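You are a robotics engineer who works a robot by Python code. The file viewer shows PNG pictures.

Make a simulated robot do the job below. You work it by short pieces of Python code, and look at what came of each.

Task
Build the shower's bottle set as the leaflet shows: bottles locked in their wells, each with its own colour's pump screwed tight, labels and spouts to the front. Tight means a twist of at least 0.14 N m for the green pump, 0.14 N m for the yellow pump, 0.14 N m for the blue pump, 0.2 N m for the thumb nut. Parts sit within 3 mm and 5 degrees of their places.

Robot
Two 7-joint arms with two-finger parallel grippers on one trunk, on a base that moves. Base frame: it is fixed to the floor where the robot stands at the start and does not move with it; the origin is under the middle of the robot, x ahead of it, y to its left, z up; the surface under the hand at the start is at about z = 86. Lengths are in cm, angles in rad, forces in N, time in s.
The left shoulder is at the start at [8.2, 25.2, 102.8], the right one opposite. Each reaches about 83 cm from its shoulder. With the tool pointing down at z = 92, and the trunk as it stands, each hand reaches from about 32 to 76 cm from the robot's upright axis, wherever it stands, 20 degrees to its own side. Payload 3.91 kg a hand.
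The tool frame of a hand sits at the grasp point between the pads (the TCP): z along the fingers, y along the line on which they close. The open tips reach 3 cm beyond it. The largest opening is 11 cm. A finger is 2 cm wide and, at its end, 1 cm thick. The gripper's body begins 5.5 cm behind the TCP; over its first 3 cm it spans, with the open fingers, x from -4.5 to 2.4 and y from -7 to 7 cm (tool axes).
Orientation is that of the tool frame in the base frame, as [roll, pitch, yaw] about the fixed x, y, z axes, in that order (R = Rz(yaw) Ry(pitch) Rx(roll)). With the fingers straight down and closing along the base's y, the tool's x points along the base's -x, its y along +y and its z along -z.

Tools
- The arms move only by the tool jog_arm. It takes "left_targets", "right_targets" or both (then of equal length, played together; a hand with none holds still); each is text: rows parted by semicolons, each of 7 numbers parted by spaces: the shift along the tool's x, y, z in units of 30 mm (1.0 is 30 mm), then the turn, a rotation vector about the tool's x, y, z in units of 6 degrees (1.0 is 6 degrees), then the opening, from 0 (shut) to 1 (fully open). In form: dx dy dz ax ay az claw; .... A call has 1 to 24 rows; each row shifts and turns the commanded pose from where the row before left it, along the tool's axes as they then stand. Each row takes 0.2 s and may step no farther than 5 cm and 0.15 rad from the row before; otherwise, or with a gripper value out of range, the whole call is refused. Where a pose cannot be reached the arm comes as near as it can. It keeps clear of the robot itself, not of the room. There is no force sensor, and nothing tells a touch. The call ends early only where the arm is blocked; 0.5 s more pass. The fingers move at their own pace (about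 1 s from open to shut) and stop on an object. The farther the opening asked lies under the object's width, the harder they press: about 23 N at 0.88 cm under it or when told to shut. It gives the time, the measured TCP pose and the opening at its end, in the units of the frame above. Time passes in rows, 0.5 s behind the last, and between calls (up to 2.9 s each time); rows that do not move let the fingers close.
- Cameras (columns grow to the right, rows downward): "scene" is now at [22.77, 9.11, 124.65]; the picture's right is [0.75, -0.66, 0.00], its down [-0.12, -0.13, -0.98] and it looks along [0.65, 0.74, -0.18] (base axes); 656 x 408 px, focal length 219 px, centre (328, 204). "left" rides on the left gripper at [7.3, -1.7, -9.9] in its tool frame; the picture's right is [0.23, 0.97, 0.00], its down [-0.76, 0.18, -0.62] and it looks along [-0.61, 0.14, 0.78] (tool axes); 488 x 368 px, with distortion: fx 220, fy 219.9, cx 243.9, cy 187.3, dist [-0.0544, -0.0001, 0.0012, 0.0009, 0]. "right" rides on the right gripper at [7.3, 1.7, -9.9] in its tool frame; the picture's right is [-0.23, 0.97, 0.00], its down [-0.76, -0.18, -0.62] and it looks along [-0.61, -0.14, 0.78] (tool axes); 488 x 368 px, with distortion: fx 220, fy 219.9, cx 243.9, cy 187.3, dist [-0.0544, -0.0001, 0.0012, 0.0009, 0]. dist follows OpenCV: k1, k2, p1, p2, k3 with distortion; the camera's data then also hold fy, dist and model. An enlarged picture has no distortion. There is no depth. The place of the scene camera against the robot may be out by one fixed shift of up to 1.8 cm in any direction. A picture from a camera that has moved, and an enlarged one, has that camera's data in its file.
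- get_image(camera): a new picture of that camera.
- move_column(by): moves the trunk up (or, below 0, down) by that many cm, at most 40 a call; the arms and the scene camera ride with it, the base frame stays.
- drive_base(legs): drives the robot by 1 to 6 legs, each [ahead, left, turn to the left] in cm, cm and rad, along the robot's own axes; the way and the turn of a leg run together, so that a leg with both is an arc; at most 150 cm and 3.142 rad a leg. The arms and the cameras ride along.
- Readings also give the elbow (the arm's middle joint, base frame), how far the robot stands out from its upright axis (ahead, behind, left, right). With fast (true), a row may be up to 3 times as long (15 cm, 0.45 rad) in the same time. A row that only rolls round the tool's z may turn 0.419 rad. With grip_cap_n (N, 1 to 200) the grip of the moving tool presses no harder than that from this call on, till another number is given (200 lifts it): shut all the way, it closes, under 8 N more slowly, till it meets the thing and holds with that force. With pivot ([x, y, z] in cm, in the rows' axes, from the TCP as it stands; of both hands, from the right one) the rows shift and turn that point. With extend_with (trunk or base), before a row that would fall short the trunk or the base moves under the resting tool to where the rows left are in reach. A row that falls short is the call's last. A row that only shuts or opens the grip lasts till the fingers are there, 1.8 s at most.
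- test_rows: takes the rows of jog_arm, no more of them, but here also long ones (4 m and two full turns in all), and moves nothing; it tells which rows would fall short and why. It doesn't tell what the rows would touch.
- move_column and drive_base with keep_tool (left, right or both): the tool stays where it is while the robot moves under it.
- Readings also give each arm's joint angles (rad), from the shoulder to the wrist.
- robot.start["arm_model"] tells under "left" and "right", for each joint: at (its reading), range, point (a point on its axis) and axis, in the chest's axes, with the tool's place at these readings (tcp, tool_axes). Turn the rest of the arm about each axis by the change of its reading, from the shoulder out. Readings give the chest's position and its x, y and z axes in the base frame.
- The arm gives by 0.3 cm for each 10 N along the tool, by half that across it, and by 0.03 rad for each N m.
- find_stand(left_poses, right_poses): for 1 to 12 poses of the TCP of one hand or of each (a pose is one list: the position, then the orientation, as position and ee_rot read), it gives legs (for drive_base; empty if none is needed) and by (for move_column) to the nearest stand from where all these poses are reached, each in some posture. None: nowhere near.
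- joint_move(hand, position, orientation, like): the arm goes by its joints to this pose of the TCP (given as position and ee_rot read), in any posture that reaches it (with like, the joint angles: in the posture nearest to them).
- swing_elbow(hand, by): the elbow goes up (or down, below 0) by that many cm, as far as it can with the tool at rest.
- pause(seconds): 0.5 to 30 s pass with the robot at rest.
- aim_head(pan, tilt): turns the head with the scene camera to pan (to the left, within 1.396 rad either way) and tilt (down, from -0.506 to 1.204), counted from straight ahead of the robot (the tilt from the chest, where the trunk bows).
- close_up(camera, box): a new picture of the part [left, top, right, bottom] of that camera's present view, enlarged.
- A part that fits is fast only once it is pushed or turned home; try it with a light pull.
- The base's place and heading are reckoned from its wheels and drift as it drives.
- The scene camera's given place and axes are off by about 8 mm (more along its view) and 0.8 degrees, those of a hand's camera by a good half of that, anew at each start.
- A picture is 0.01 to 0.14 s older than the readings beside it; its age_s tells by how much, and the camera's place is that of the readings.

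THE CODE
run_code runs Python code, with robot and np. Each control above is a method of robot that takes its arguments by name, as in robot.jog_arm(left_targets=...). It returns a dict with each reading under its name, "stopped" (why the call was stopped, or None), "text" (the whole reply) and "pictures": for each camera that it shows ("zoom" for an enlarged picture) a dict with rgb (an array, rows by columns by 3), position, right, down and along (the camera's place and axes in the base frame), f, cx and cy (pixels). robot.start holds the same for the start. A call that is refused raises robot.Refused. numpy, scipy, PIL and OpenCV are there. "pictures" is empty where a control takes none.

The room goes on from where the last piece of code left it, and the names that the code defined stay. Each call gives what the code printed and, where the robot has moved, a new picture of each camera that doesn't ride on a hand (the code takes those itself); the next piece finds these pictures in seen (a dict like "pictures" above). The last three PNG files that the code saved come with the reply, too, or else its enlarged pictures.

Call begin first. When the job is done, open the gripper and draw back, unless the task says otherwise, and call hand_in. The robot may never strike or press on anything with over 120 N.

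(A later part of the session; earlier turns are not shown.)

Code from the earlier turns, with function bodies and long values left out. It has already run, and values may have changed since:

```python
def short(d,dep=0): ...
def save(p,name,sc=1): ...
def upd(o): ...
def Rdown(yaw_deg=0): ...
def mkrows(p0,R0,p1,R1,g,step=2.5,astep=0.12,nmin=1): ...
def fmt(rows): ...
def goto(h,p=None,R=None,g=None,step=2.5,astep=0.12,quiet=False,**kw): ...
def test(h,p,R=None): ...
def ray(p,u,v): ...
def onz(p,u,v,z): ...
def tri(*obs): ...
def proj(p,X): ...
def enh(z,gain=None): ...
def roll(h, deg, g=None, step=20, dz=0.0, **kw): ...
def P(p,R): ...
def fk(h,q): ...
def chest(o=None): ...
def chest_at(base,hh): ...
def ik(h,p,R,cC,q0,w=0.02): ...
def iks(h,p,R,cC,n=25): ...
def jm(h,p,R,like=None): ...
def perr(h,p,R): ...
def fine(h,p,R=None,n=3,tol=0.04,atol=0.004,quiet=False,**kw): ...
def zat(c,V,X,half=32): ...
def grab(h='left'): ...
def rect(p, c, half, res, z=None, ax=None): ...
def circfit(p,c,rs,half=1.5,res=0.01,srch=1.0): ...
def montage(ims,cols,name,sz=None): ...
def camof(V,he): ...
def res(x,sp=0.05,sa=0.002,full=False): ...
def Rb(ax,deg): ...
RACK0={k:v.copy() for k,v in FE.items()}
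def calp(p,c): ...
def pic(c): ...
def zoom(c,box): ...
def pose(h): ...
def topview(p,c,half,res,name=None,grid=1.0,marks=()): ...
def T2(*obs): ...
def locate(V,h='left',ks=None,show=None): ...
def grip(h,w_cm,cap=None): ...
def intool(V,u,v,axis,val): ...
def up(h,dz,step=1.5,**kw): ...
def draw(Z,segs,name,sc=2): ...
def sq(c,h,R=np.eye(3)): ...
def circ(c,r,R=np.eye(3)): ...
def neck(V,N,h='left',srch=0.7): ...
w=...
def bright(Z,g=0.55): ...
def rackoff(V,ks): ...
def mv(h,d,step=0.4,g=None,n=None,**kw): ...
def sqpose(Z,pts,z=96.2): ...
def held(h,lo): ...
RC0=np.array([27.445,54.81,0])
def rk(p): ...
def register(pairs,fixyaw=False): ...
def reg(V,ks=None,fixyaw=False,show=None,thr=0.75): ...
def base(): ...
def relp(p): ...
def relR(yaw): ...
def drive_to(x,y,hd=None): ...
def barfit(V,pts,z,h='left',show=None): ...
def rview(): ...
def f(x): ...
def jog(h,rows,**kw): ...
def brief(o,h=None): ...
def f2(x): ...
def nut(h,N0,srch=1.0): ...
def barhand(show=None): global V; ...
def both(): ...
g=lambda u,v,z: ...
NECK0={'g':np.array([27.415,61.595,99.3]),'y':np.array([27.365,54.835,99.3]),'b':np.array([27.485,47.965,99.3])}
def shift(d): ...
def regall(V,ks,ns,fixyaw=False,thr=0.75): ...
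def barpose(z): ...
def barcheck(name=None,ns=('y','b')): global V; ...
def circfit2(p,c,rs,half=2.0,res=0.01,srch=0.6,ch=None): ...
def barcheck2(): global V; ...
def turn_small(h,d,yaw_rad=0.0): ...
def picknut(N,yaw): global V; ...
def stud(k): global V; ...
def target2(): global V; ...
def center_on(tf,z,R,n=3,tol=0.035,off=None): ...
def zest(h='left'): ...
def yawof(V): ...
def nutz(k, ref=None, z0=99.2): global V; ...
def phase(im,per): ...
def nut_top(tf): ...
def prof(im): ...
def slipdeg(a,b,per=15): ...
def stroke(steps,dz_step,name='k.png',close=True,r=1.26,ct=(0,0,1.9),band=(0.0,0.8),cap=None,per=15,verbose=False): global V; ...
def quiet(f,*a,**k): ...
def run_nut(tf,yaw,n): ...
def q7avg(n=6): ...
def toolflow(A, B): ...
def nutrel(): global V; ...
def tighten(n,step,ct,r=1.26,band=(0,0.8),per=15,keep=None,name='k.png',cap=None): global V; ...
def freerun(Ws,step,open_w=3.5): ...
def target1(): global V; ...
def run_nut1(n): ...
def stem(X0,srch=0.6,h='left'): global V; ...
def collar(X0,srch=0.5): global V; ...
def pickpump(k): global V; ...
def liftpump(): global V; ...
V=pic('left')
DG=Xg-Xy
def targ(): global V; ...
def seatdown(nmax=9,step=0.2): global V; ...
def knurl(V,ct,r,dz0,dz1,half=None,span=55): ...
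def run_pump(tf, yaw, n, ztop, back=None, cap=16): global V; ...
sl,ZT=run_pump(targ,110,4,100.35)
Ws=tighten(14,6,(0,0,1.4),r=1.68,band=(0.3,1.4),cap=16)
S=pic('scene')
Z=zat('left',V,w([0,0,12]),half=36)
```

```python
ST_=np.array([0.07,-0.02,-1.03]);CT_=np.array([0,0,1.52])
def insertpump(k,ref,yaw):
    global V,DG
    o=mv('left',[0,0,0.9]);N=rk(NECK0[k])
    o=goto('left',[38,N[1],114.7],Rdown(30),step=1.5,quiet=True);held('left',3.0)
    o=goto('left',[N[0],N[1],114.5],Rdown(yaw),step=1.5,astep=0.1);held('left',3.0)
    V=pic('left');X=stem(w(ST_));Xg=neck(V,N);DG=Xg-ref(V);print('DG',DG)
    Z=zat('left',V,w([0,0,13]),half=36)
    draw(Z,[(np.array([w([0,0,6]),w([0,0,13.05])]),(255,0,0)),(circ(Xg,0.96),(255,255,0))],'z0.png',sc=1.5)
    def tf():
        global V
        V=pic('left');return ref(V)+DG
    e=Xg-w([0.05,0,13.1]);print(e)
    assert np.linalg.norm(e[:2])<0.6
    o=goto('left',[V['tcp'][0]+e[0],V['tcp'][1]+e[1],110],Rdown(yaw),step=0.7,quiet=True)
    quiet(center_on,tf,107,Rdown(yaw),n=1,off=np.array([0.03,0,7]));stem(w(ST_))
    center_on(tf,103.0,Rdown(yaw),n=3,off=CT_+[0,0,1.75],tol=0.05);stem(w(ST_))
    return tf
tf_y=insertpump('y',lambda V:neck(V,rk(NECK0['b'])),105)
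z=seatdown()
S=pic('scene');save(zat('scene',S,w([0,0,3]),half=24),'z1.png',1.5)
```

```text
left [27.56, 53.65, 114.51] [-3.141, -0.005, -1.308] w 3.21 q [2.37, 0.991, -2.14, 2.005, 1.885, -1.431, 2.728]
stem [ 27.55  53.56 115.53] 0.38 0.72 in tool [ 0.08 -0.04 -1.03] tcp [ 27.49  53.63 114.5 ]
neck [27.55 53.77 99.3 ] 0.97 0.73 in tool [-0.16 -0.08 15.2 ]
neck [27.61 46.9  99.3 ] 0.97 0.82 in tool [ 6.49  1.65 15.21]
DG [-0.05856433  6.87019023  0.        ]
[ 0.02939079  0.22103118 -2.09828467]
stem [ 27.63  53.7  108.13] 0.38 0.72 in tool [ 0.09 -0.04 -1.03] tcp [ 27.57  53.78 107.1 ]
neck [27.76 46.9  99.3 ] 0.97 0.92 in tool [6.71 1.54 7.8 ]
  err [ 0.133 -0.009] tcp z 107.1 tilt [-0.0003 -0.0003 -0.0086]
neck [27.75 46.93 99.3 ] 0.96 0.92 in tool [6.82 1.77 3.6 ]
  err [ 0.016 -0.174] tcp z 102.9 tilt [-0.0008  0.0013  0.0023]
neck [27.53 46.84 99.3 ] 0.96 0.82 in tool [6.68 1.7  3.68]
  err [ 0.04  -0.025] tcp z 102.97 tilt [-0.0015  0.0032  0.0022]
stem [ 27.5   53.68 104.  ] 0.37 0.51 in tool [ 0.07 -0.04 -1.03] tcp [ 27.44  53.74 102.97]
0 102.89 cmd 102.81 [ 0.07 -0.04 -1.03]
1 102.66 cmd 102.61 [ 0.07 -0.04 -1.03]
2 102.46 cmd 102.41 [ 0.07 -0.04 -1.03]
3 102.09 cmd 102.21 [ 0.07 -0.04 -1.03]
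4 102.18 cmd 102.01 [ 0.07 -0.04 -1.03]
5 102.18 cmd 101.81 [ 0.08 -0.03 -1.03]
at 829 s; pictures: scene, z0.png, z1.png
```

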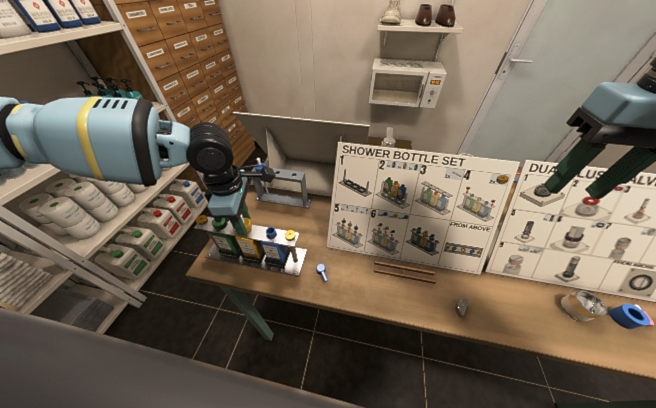

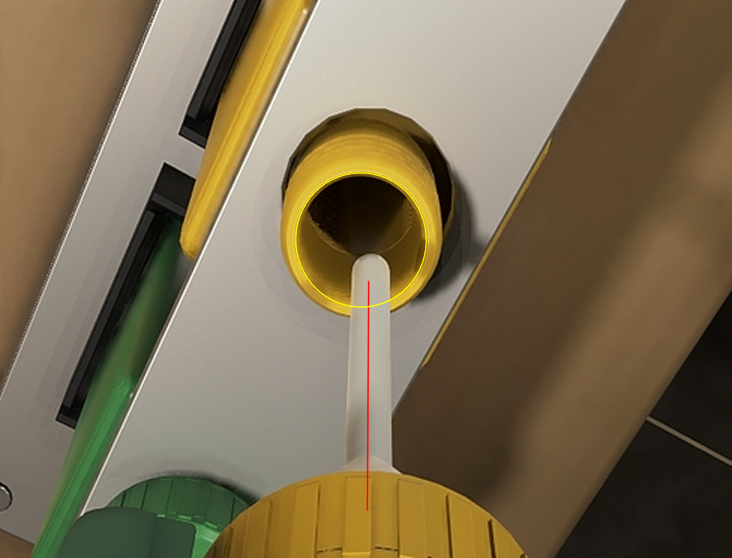

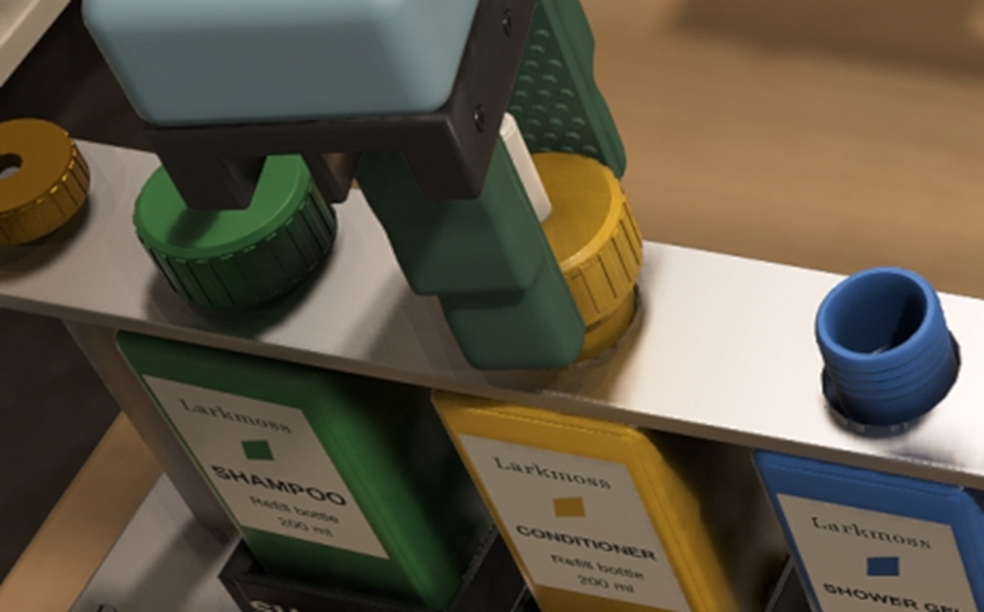

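```python
def screwpump(tf,yaw):
    z0=zest().mean()
    tot,sl=stroke([37.5]*8,0.2,close=False,r=1.68,ct=CT_,band=(0.3,1.5))
    z1=zest().mean();print('sank',z0-z1)
    assert not sl and z0-z1>0.12
    o=grip('left',4.3);o=roll('left',-300,step=23)
    sl,ZT=run_pump(tf,yaw,4,100.35);print(sl,ZT)
    assert sl and ZT<99.8
    quiet(center_on,tf,101.05,Rdown(yaw),off=np.array([0,0,2.5]),n=3,tol=0.05);print(zest())
    o=roll('left',-6);o=roll('left',6)
    Ws=tighten(14,6,(0,0,1.4),r=1.68,band=(0.3,1.4),cap=16)
    return freerun(Ws,6,open_w=4.3)
tq=screwpump(tf_y,105)
S=pic('scene');save(zat('scene',S,w([0,0,3]),half=24),'z1.png',1.5)
```

```text
stroke 300.0 [(0.0, 0.8, 0.34), (-0.25, 0.7, -0.09), (0.0, 0.7, -0.01), (0.0, 0.9, 0.24), (0.0, 1.0, 0.02), (0.0, 0.9, -0.03), (0.0, 0.9, -0.03), (0.0, 0.9, 0.01)] z 101.84 w 3.21 q7 -2.436
sank 0.3333333333333428
width 4.3 None
collar top 100.17 tcp [ 27.58  53.78 101.8 ]
stroke 300.0 [(0.0, 0.8, 0.33), (0.0, 0.7, 0.28), (0.0, 0.7, -0.01), (0.0, 0.9, 0.14), (0.0, 0.9, 0.2), (0.0, 0.9, 0.25), (0.0, 0.9, 0.1), (0.0, 0.9, -0.14)] z 101.57 w 3.19 q7 -2.454
collar top 99.96 tcp [ 27.57  53.74 101.21]
stroke 300.0 [(0.0, 0.8, -0.16), (-0.25, 0.6, -0.19), (-0.25, 0.7, -0.17), (0.0, 0.8, -0.25), (0.0, 0.9, -0.25), (0.0, 0.9, -0.6), (-0.25, 0.9, -0.29), (0.0, 0.9, -0.13)] z 101.01 w 3.23 q7 -2.431
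collar top 99.75 tcp [ 27.68  53.86 101.13]
stroke 187.5 [(0.0, 0.8, -0.07), (-0.25, 0.7, 0.01), (-0.25, 0.7, 0.05), (0.0, 0.9, 0.03), (-5.0, 0.6, 0.37)] z 100.91 w 3.22 q7 -0.476
True 99.57988167266954
[101.19 101.15 101.03]
6 slip -5.75 0.8 lag 0.68 q7 2.693 w 3.26 z 101.21
12 slip -7.25 0.7 lag 0.33 q7 2.587 w 3.2 z 101.2
18 slip -6.0 0.8 lag 0.5 q7 2.485 w 3.22 z 101.2
24 slip -4.0 0.6 lag 0.57 q7 2.384 w 3.23 z 101.19
30 slip -6.25 0.8 lag 0.51 q7 2.278 w 3.23 z 101.2
36 slip -6.75 0.7 lag 0.5 q7 2.171 w 3.19 z 101.21
42 slip -5.5 0.8 lag 0.99 q7 2.073 w 3.25 z 101.25
48 slip -6.0 0.7 lag 0.53 q7 1.965 w 3.27 z 101.25
54 slip -5.75 0.6 lag 0.27 q7 1.859 w 3.24 z 101.3
60 slip -5.0 0.7 lag 0.82 q7 1.759 w 3.23 z 101.28
66 slip -6.25 0.7 lag 0.68 q7 1.655 w 3.26 z 101.28
72 slip -6.0 0.8 lag 0.68 q7 1.55 w 3.25 z 101.25
78 slip -6.25 0.8 lag 0.47 q7 1.44 w 3.2 z 101.18
84 slip -5.75 0.9 lag 0.58 q7 1.339 w 3.2 z 101.2
twist N m [ 0.36  0.04  0.34  0.27  0.3   0.23  0.5   0.41  0.14  0.46  0.06  0.35
 -0.06  0.2 ]
at 897 s; pictures: scene, k.png, z1.png
```

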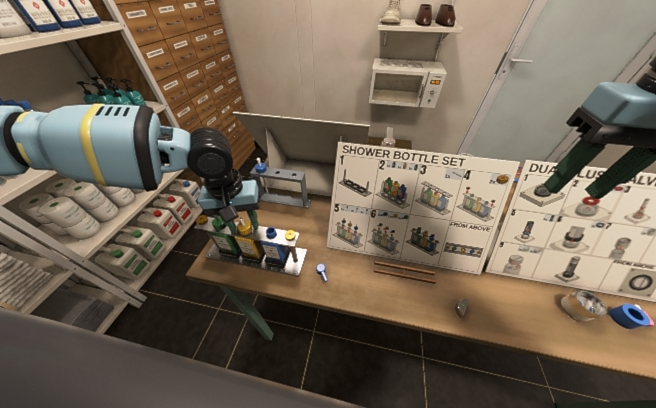

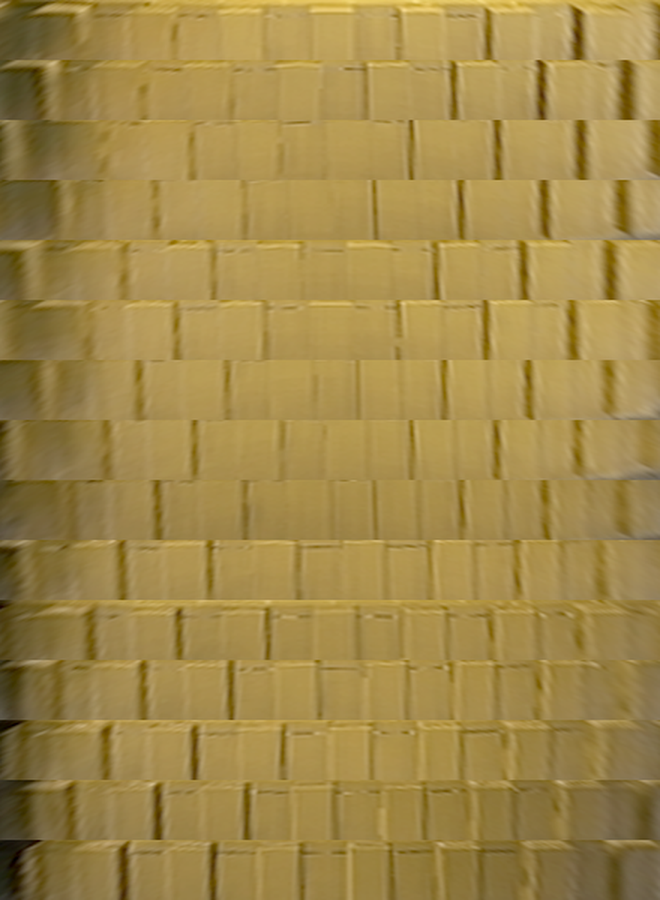

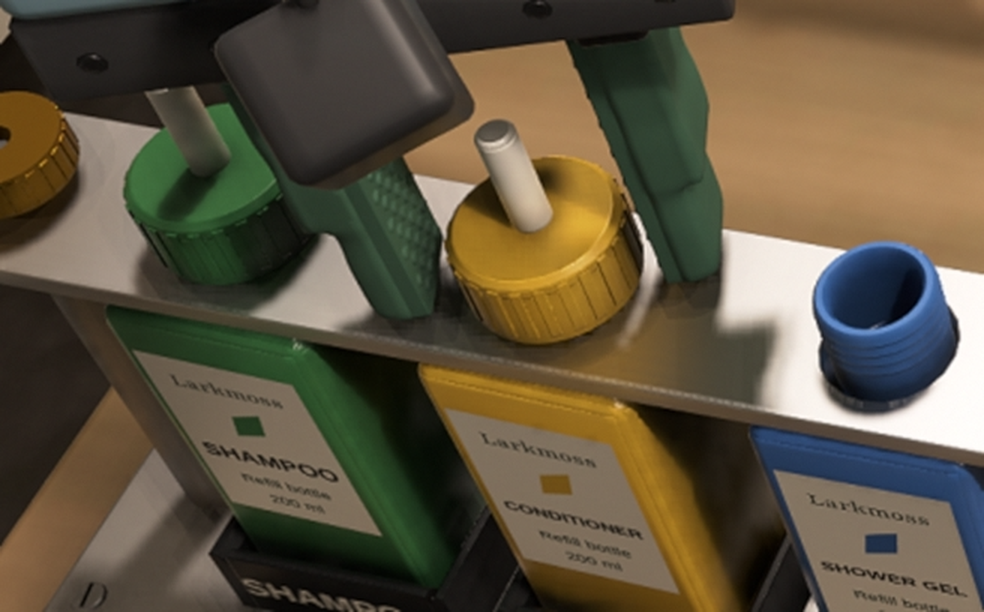

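```python
o=up('left',8,1.5)
o=goto('left',[37,56,110],Rdown(0),astep=0.14,quiet=True)
o=jog('left',[[0,0,0,0,0,0,4.3/11]],grip_cap_n=200)
ST_,CT_=pickpump('b')
liftpump()
# put the in-hand marks on the usual heights, along their rays
cam=np.array([7.3,-1.7,-9.87])
ST_=cam+(ST_-cam)*(-1.03-cam[2])/(ST_[2]-cam[2]);CT_=cam+(CT_-cam)*(1.52-cam[2])/(CT_[2]-cam[2]);print(ST_,CT_)
def nutref(V):
    N=rk(RACK0['t1']);N[2]=99.0;Z=zat('left',V,N,half=32)
    X,r,sc,im=circfit2(Z,N,np.arange(0.32,0.37,0.01),half=1.5,srch=0.6);print('nut ref',X.round(2),round(r,2),round(sc,2));return X
tf_b=insertpump('b',nutref,90)
z=seatdown()
S=pic('scene');save(zat('scene',S,w([0,0,3]),half=24),'z1.png',1.5)
```

```text
stem [ 50.06  59.1  102.78] 0.34 0.62 in tool [-0.06  0.09  5.04] tcp [ 50.01  58.98 107.82]
stem [ 50.01  59.22 102.78] 0.38 0.66 in tool [ 0.11 -0.06  1.18] tcp [ 50.12  59.29 103.96]
collar [ 50.08  59.24 100.25] 1.48 0.58 in tool [ 0.04 -0.02  3.71]
stem [ 50.08  59.06 102.78] 0.37 0.79 in tool [ 0.   -0.09 -1.  ] tcp [ 50.08  59.15 101.78]
collar [ 50.11  59.08 100.25] 1.49 0.54 in tool [-0.03 -0.06  1.53]
stem [ 49.89  59.26 102.78] 0.37 0.81 in tool [ 0.12  0.01 -1.08] tcp [ 50.01  59.24 101.7 ]
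collar [ 49.94  59.26 100.25] 1.48 0.54 in tool [0.07 0.03 1.45]
width 3.19 None
stem [ 49.91  59.06 102.78] 0.37 0.76 in tool [ 0.02  0.01 -0.97] tcp [ 49.93  59.05 101.81]
collar [ 49.95  59.04 100.25] 1.49 0.56 in tool [-0.03 -0.01  1.56]
stem [ 50.04  59.19 104.36] 0.37 0.84 in tool [ 0.02  0.   -0.97] tcp [ 50.06  59.19 103.38]
stem [ 49.92  58.98 108.05] 0.37 0.82 in tool [ 0.02  0.   -0.97] tcp [ 49.95  58.98 107.08]
stem [ 49.94  58.99 111.39] 0.37 0.7 in tool [ 0.02  0.   -0.97] tcp [ 49.96  58.99 110.41]
stem [ 49.87  59.23 114.67] 0.37 0.72 in tool [ 0.02  0.   -0.97] tcp [ 49.89  59.22 113.7 ]
[ 0.06384492 -0.00471592 -1.03      ] [-0.00236108 -0.01412614  1.52      ]
left [27.73, 47.2, 114.5] [-3.139, 0.004, -1.569] w 3.19 q [2.374, 0.801, -2.159, 2.005, 1.948, -1.328, 2.599]
stem [ 27.68  47.05 115.58] 0.38 0.68 in tool [ 0.07 -0.01 -1.03] tcp [ 27.68  47.12 114.55]
neck [27.66 46.81 99.3 ] 0.97 0.78 in tool [ 0.4   0.07 15.24]
nut ref [27.59 41.9  99.  ] 0.34 0.97
DG [0.06916135 4.90395243 0.3       ]
[-0.06223532 -0.34105246 -2.14682326]
stem [ 27.72  46.92 108.04] 0.38 0.62 in tool [ 0.09  0.   -1.03] tcp [ 27.72  47.   107.01]
nut ref [27.65 41.92 99.  ] 0.34 0.97
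  err [ 0.003 -0.159] tcp z 107.01 tilt [-0.0049  0.0037 -0.0003]
nut ref [27.61 41.98 99.  ] 0.34 0.97
  err [-0.019  0.055] tcp z 102.99 tilt [ 0.0084  0.0009 -0.001 ]
nut ref [27.48 41.87 99.  ] 0.34 0.96
  err [0.13  0.047] tcp z 103.0 tilt [-0.0007 -0.0011  0.0011]
nut ref [27.59 41.93 99.  ] 0.34 0.97
  err [-0.02  -0.125] tcp z 102.87
stem [ 27.67  46.89 103.9 ] 0.38 0.71 in tool [ 0.08 -0.01 -1.03] tcp [ 27.66  46.97 102.87]
0 102.85 cmd 102.75 [ 0.08 -0.01 -1.03]
1 102.53 cmd 102.55 [ 0.08 -0.01 -1.03]
2 102.4 cmd 102.35 [ 0.08 -0.01 -1.03]
3 102.14 cmd 102.15 [ 0.08 -0.01 -1.03]
4 102.12 cmd 101.95 [ 0.08 -0.01 -1.03]
5 102.13 cmd 101.75 [ 0.08 -0.01 -1.03]
at 926 s; pictures: scene, z0.png, z1.png
```

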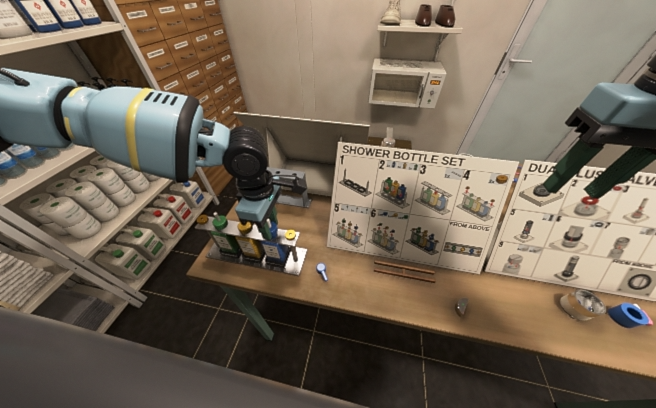

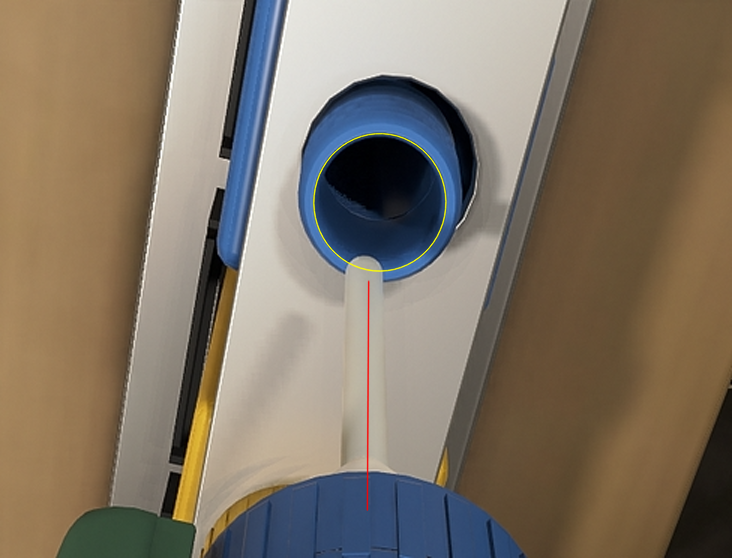

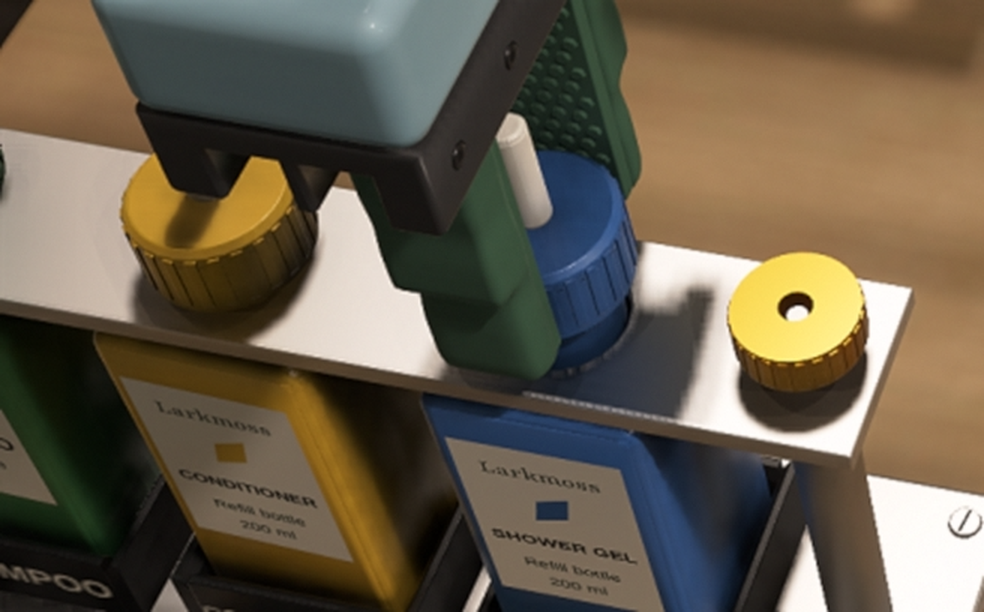

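```python
tq=screwpump(tf_b,90)
o=up('left',8,1.5)
o=goto('left',[27.5,54,114],Rdown(0),astep=0.14,quiet=True)
S=pic('scene');save(zat('scene',S,rk(RC0+[0,0,96]),half=36),'z1.png',2)
```

```text
stroke 300.0 [(0.0, 0.8, 0.01), (0.0, 0.8, 0.33), (0.0, 0.8, 0.35), (0.0, 0.9, 0.12), (0.0, 1.0, 0.04), (0.0, 0.9, -0.03), (0.0, 0.9, 0.2), (0.0, 0.9, -0.07)] z 101.88 w 3.19 q7 -2.532
sank 0.2466666666666697
width 4.32 None
collar top 100.35 tcp [ 27.62  46.75 101.7 ]
stroke 300.0 [(0.0, 0.8, -0.36), (0.0, 0.8, -0.38), (0.0, 0.8, -0.24), (0.0, 0.9, -0.22), (0.0, 0.9, -0.26), (0.0, 0.9, -0.2), (0.0, 0.8, -0.18), (0.0, 0.9, -0.09)] z 101.59 w 3.22 q7 -2.525
collar top 100.16 tcp [ 27.76  46.9  101.5 ]
stroke 300.0 [(0.0, 0.9, -0.06), (0.0, 0.8, -0.08), (0.0, 0.8, -0.09), (0.0, 0.9, -0.5), (0.0, 0.9, -0.56), (0.0, 0.9, 0.01), (0.0, 0.8, -0.39), (0.0, 0.9, -0.24)] z 101.24 w 3.23 q7 -2.529
collar top 99.87 tcp [ 27.62  46.89 101.26]
stroke 187.5 [(0.0, 0.9, -0.5), (0.0, 0.8, -0.39), (0.0, 0.8, -0.3), (0.0, 0.9, -0.2), (-5.0, 0.6, -0.06)] z 101.08 w 3.19 q7 -0.562
True 99.70152739953404
[101.16 101.08 100.98]
6 slip -5.0 0.8 lag 0.55 q7 2.618 w 3.22 z 100.98
12 slip -6.0 0.8 lag 0.33 q7 2.51 w 3.19 z 101.02
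18 slip -5.75 0.8 lag 0.54 q7 2.407 w 3.24 z 101.06
24 slip -5.5 0.7 lag 0.29 q7 2.3 w 3.24 z 101.06
30 slip -6.25 0.8 lag 0.21 q7 2.196 w 3.25 z 101.12
36 slip -5.5 0.7 lag 0.51 q7 2.091 w 3.23 z 101.15
42 slip -5.75 0.8 lag 0.42 q7 1.986 w 3.23 z 101.09
48 slip -5.5 0.8 lag 0.67 q7 1.883 w 3.24 z 101.16
54 slip -6.0 0.8 lag 0.33 q7 1.775 w 3.24 z 101.17
60 slip -5.75 0.8 lag 0.54 q7 1.677 w 3.2 z 101.18
66 slip -6.5 0.8 lag 0.24 q7 1.56 w 3.27 z 101.16
72 slip -5.75 0.8 lag 0.39 q7 1.459 w 3.27 z 101.17
78 slip -6.0 0.8 lag 0.35 q7 1.358 w 3.23 z 101.17
84 slip -5.25 0.8 lag 0.88 q7 1.26 w 3.23 z 101.14
twist N m [0.44 0.18 0.47 0.22 0.12 0.37 0.23 0.44 0.2  0.39 0.12 0.17 0.29 0.51]
at 997 s; pictures: scene, k.png, z1.png
```

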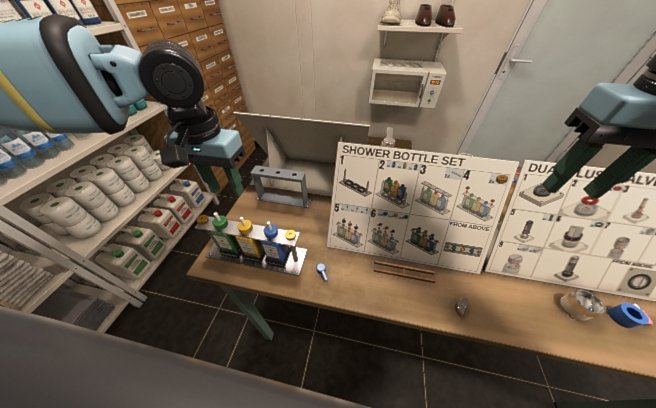

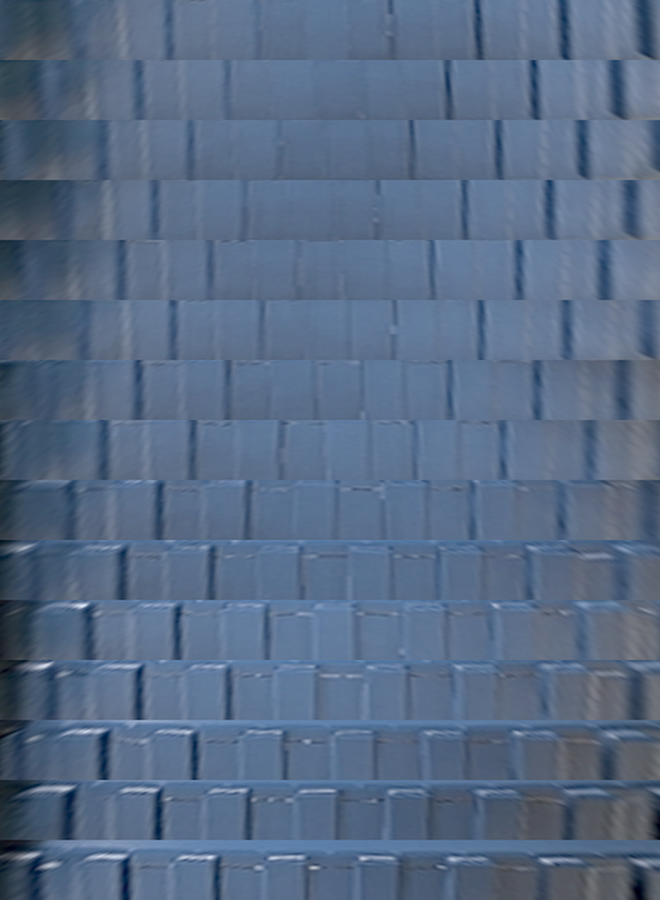

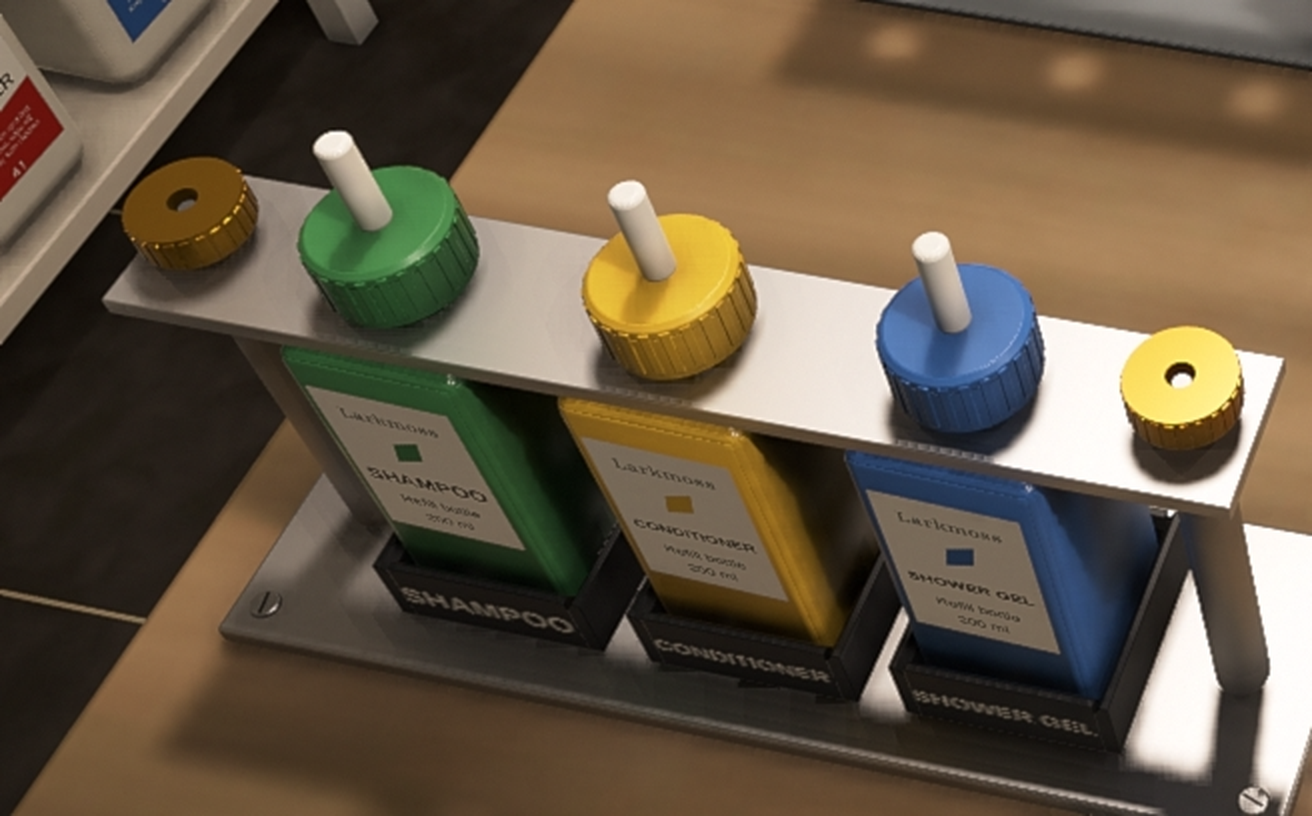

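```python
STEM={}
V=pic('left');lo=reg(V,['s1','s3'],fixyaw=True);Vs1=V
for k in 'gyb':
    X0=rk(NECK0[k]);X0[2]=102.1;STEM[k]=stem(X0)
o=goto('left',[27,38,108],Rdown(0),g=4.3/11,step=2.5,quiet=True)
V=pic('left');X0=rk(NECK0['b']);X0[2]=102.1;Xb2=stem(X0);print(tri((Vs1,*proj(Vs1,STEM['b'])[0]),(V,*proj(V,Xb2)[0])))
o=goto('left',[26.5,31,106],Rdown(0),step=2.5,quiet=True)
o=goto('left',[26.5,31,98],Rdown(30),step=2.5,quiet=True)
V=pic('left');B1=zat('left',V,[26,34,87.5],half=36);save(B1,'z0.png',2)
o=goto('left',[26.5,31,98],Rdown(-30),step=2.5,quiet=True)
V=pic('left');B2=zat('left',V,[26,34,87.5],half=36);save(B2,'z1.png',2)
```

```text
s1 [24.2  40.69 86.66] [-0.16 -0.01  0.  ] 0.4 0.92
s3 [24.24 66.76 86.64] [-0.16 -0.03  0.  ] 0.4 0.87
rack t [ 0.06 -1.09  0.  ] yaw -0.1 res 0.02
stem [ 27.55  60.47 102.1 ] 0.37 0.9 in tool [-0.14  6.49 11.59] tcp [ 27.42  54.01 113.71]
stem [ 27.55  53.69 102.1 ] 0.34 0.63 in tool [-0.15 -0.29 11.61] tcp [ 27.42  54.01 113.71]
stem [ 27.54  46.91 102.1 ] 0.37 0.89 in tool [-0.15 -7.07 11.63] tcp [ 27.42  54.01 113.71]
stem [ 27.62  46.89 102.1 ] 0.38 0.91 in tool [-0.47  8.98  6.13] tcp [ 27.17  37.9  108.22]
(array([ 27.59,  46.9 , 102.08]), [0.04, 0.04])
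at 1004 s; pictures: scene, z0.png, z1.png
```

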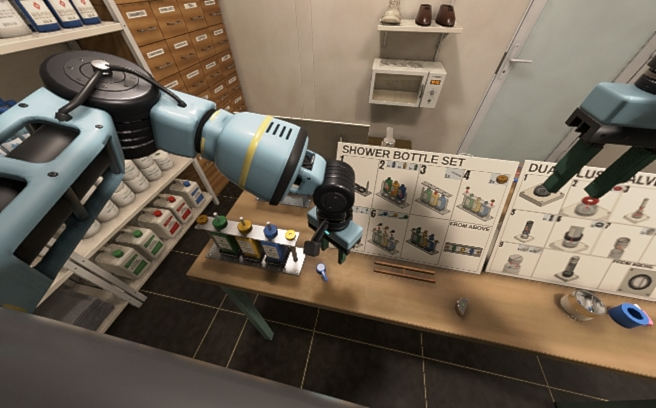

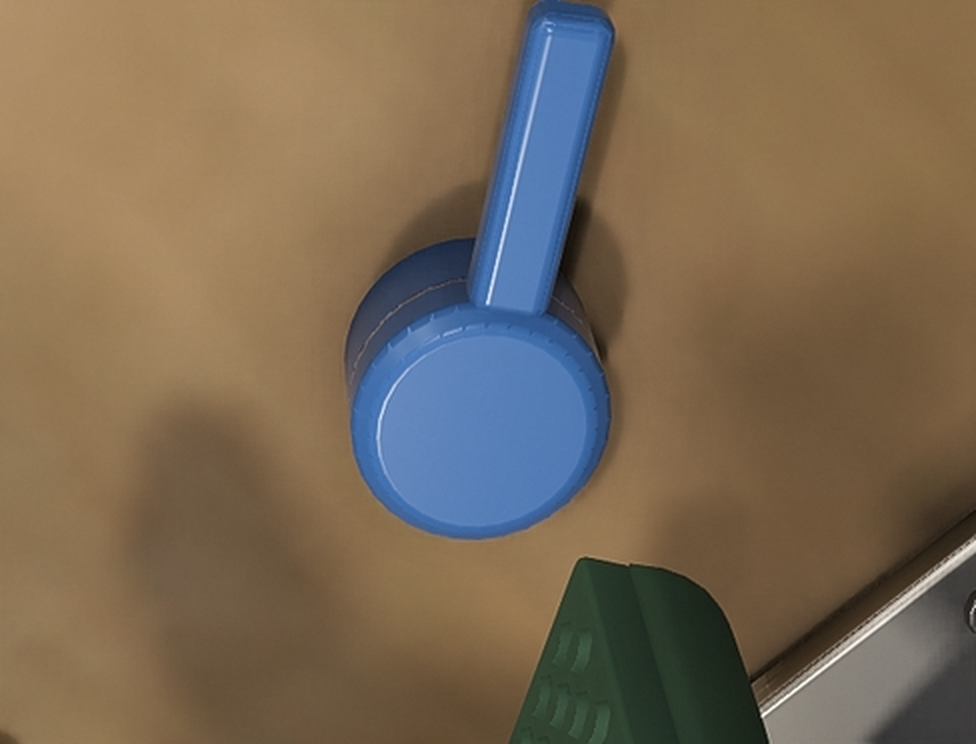

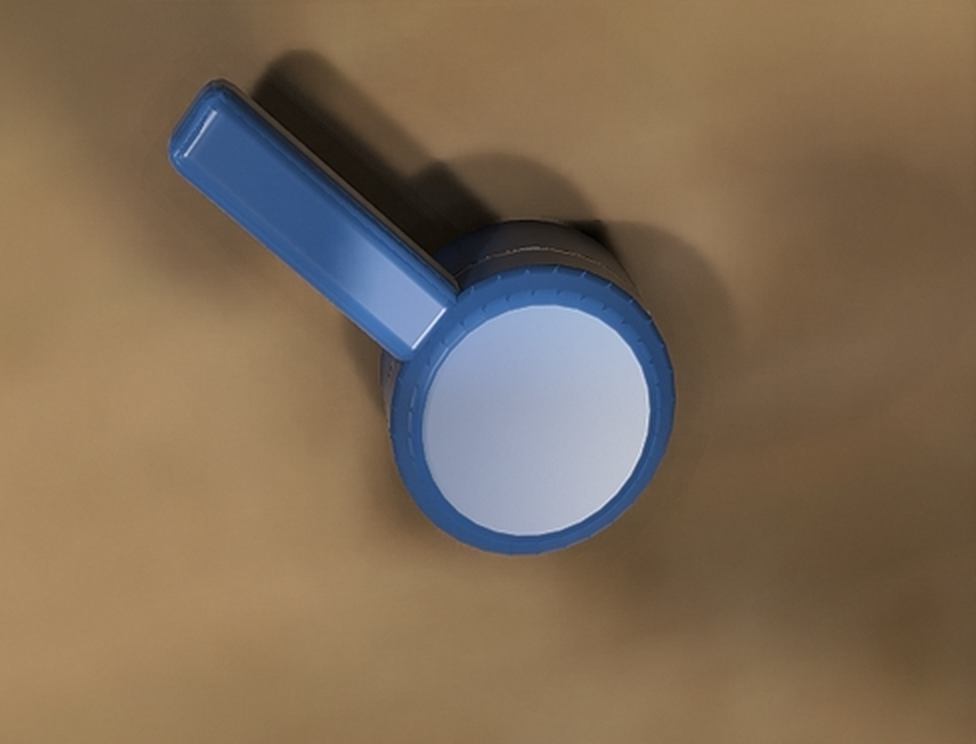

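```python
Hc,e=T2((B1,483,430),(B2,536,420));print(Hc,e)
a=T2((B1,510,308),(B2,431,329));b=T2((B1,572,30),(B2,201,136));print(a,b)
print(circfit2(B2,Hc,np.arange(0.95,1.3,0.01),half=2.2,srch=0.4)[:3],circfit2(B2,Hc-[0,0,0.25],np.arange(1.25,1.5,0.01),half=2.2,srch=0.4)[:3])
d=b[0]-a[0];nose=np.degrees(np.arctan2(d[1],d[0]));d=b[0]-Hc;print(nose,np.degrees(np.arctan2(d[1],d[0])),np.linalg.norm(d[:2]))
yaw=(nose+180+180)%360-180;print(yaw)
o=goto('left',[Hc[0],Hc[1]-1,98],Rdown(yaw),step=1.5,quiet=True)
o=goto('left',[Hc[0],Hc[1],94],Rdown(yaw),g=4.0/11,step=1.0)
V=pic('left');save(V,'l.png',1.5)
S=pic('scene');save(zat('scene',S,w([0,2,-3]),half=36),'z1.png',1.5)
```

```text
[26.42 34.36 87.59] [0.08, 0.08]
(array([25.38, 33.63, 87.53]), [0.07, 0.07]) (array([23.27, 32.13, 87.47]), [0.09, 0.09])
(array([26.525, 34.355, 87.59 ]), np.float64(1.04), np.float64(0.9787573133489788)) (array([26.565, 34.365, 87.34 ]), np.float64(1.29), np.float64(0.6838411943102499))
-144.59096092208299 -144.70392948473804 3.8594559202042973
35.409039077917015
left [26.42, 34.46, 93.91] [-3.141, 0.003, -2.525] w 4.01 q [1.85, 0.41, -2.155, 1.888, 1.536, -1.03, 2.066]
at 1008 s; pictures: scene, l.png, z1.png
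```

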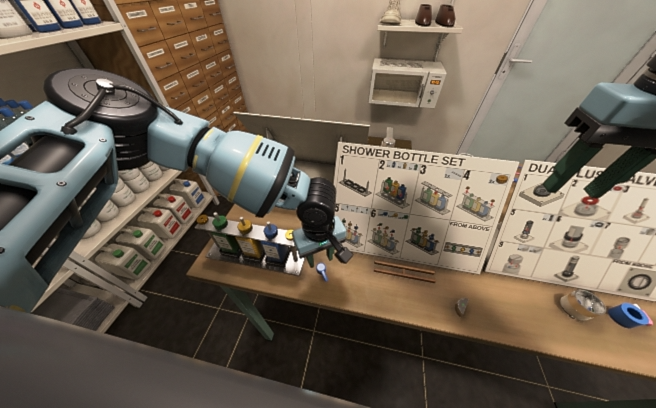

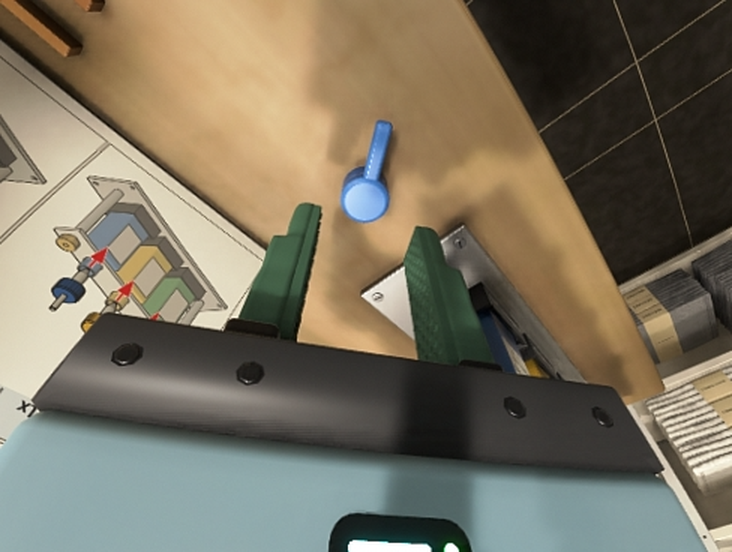

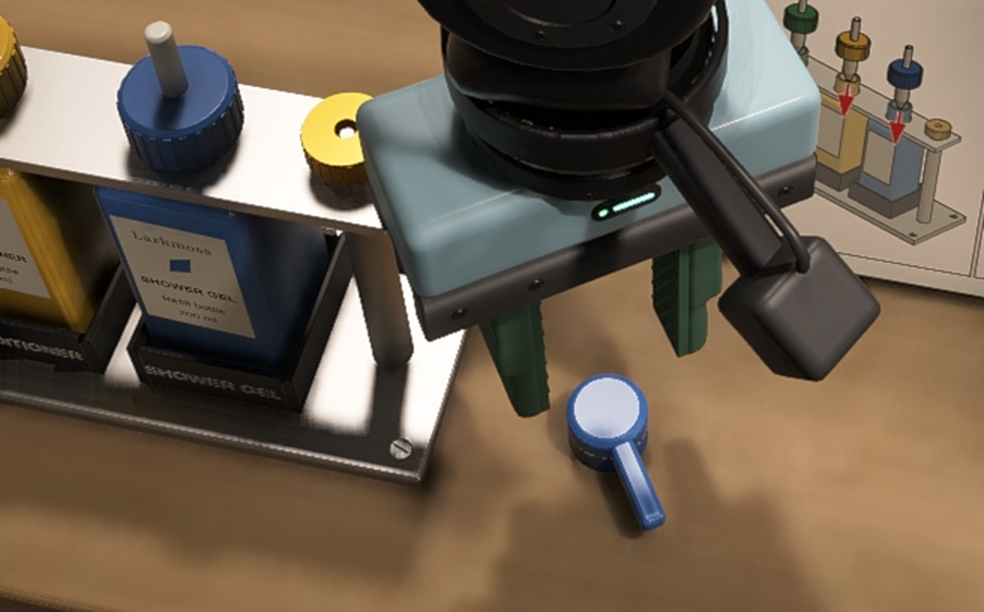

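```python
o=goto('left',[24,28,108],Rdown(yaw),step=2,quiet=True)
o=roll('left',215)
V=pic('left');S=pic('scene');Zs=zat('scene',S,w([0,0,-7]),half=60)
def box(x0,x1,y0,y1,z): return np.array([w([x0,y0,z]),w([x1,y0,z]),w([x1,y1,z]),w([x0,y1,z]),w([x0,y0,z])])
draw(Zs,[(box(-2.4,2.4,-5.6,5.6,-5.5),(255,0,0)),(box(-4.5,-2.4,-2,2,-8),(0,255,255)),(box(-1,1,-2,2,3),(255,255,0))],'z0.png')
```

```text
at 1012 s; pictures: scene, z0.png
```

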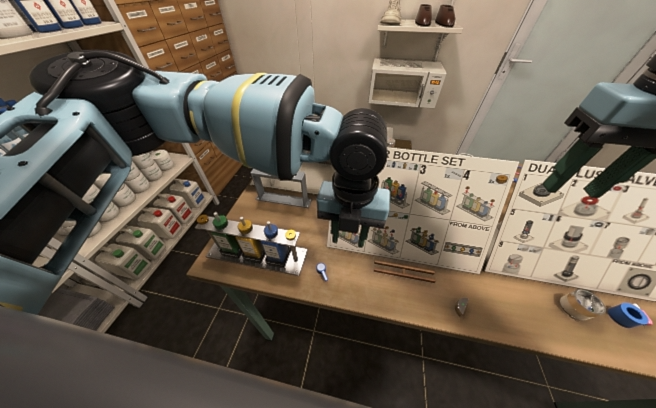

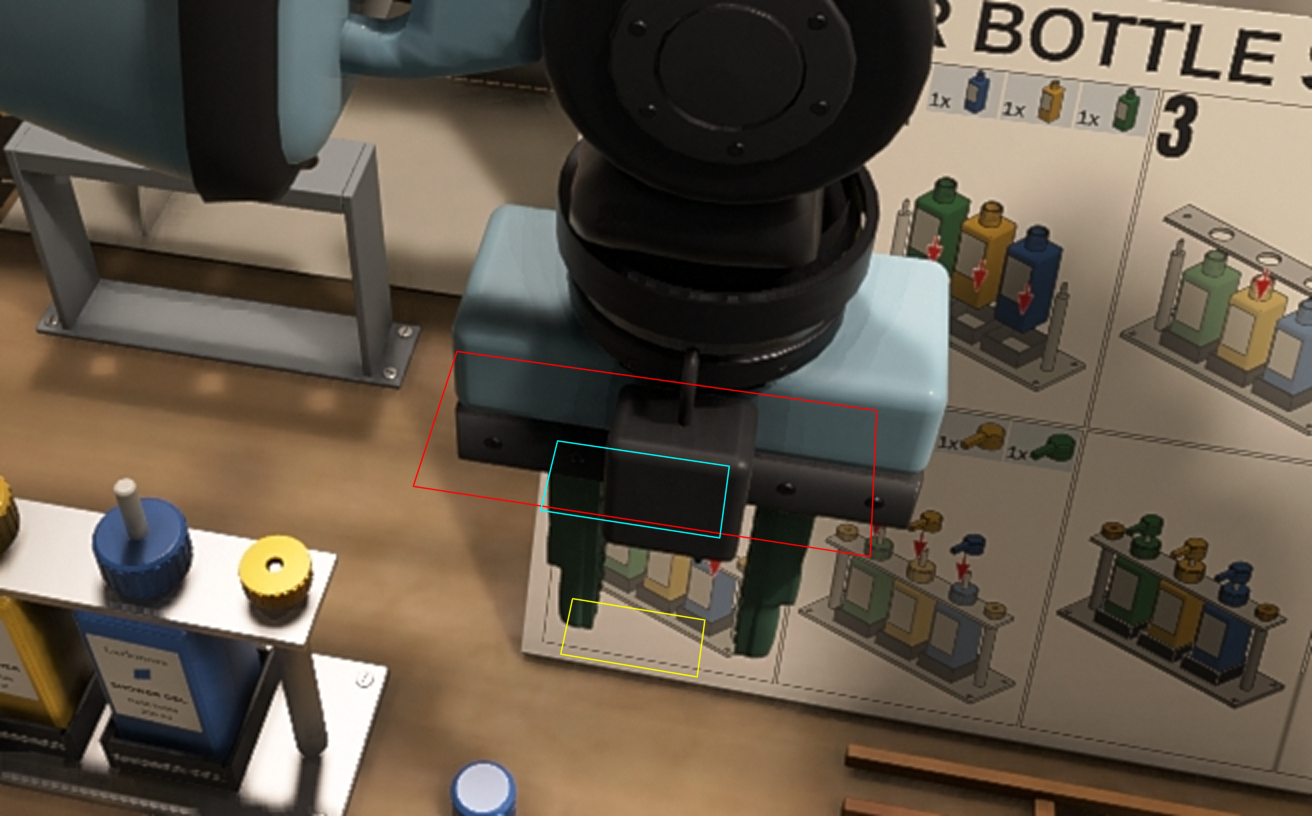

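```python
import inspect
p=pic('left'); save(p,'l.png',2)
s=pic('scene'); save(s,'s.png',2)
print(p['tcp'],p['R'])
```

```text
[ 24.2013798   27.90340088 108.13667641] [[ 0.99998927  0.00386036 -0.00255938]
 [ 0.00386337 -0.99999185  0.00117423]
 [-0.00255483 -0.0011841  -0.99999604]]
at 1012 s; pictures: l.png, s.png
```

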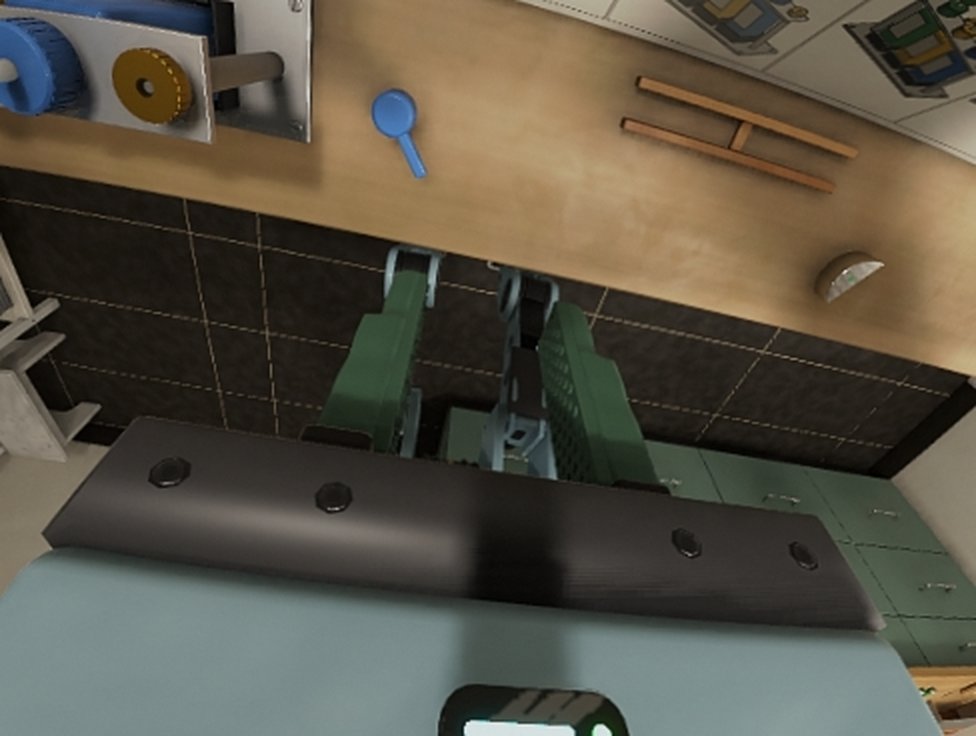

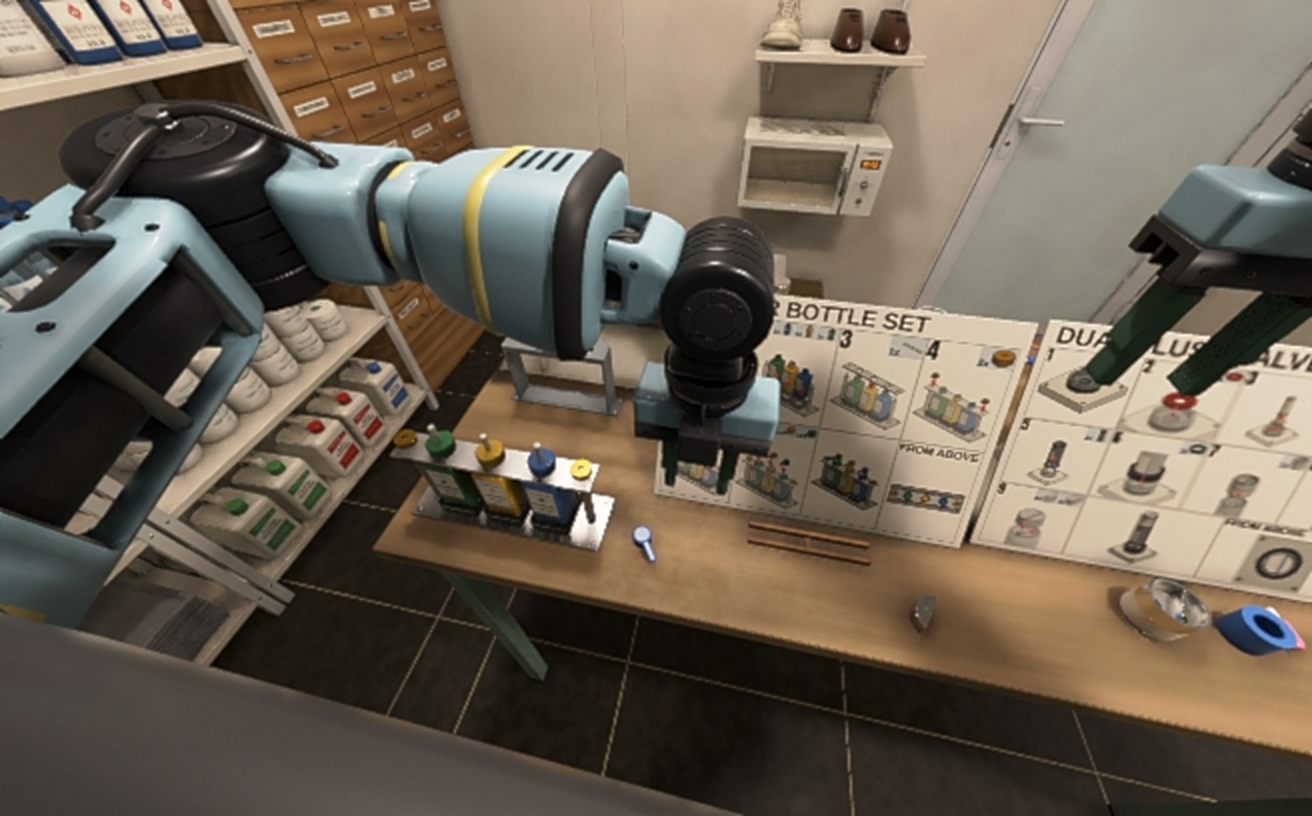

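```python
Z=zoom('scene',(360,205,490,286)); save(Z,'a.png',2)
Z=zoom('scene',(365,207,430,248)); save(Z,'b.png',2)
V=pic('left');Z=zat('left',V,np.array([25.5,33.5,87]),half=32); save(Z,'c.png',2)
```

```text
at 1012 s; pictures: a.png, b.png, c.png
```

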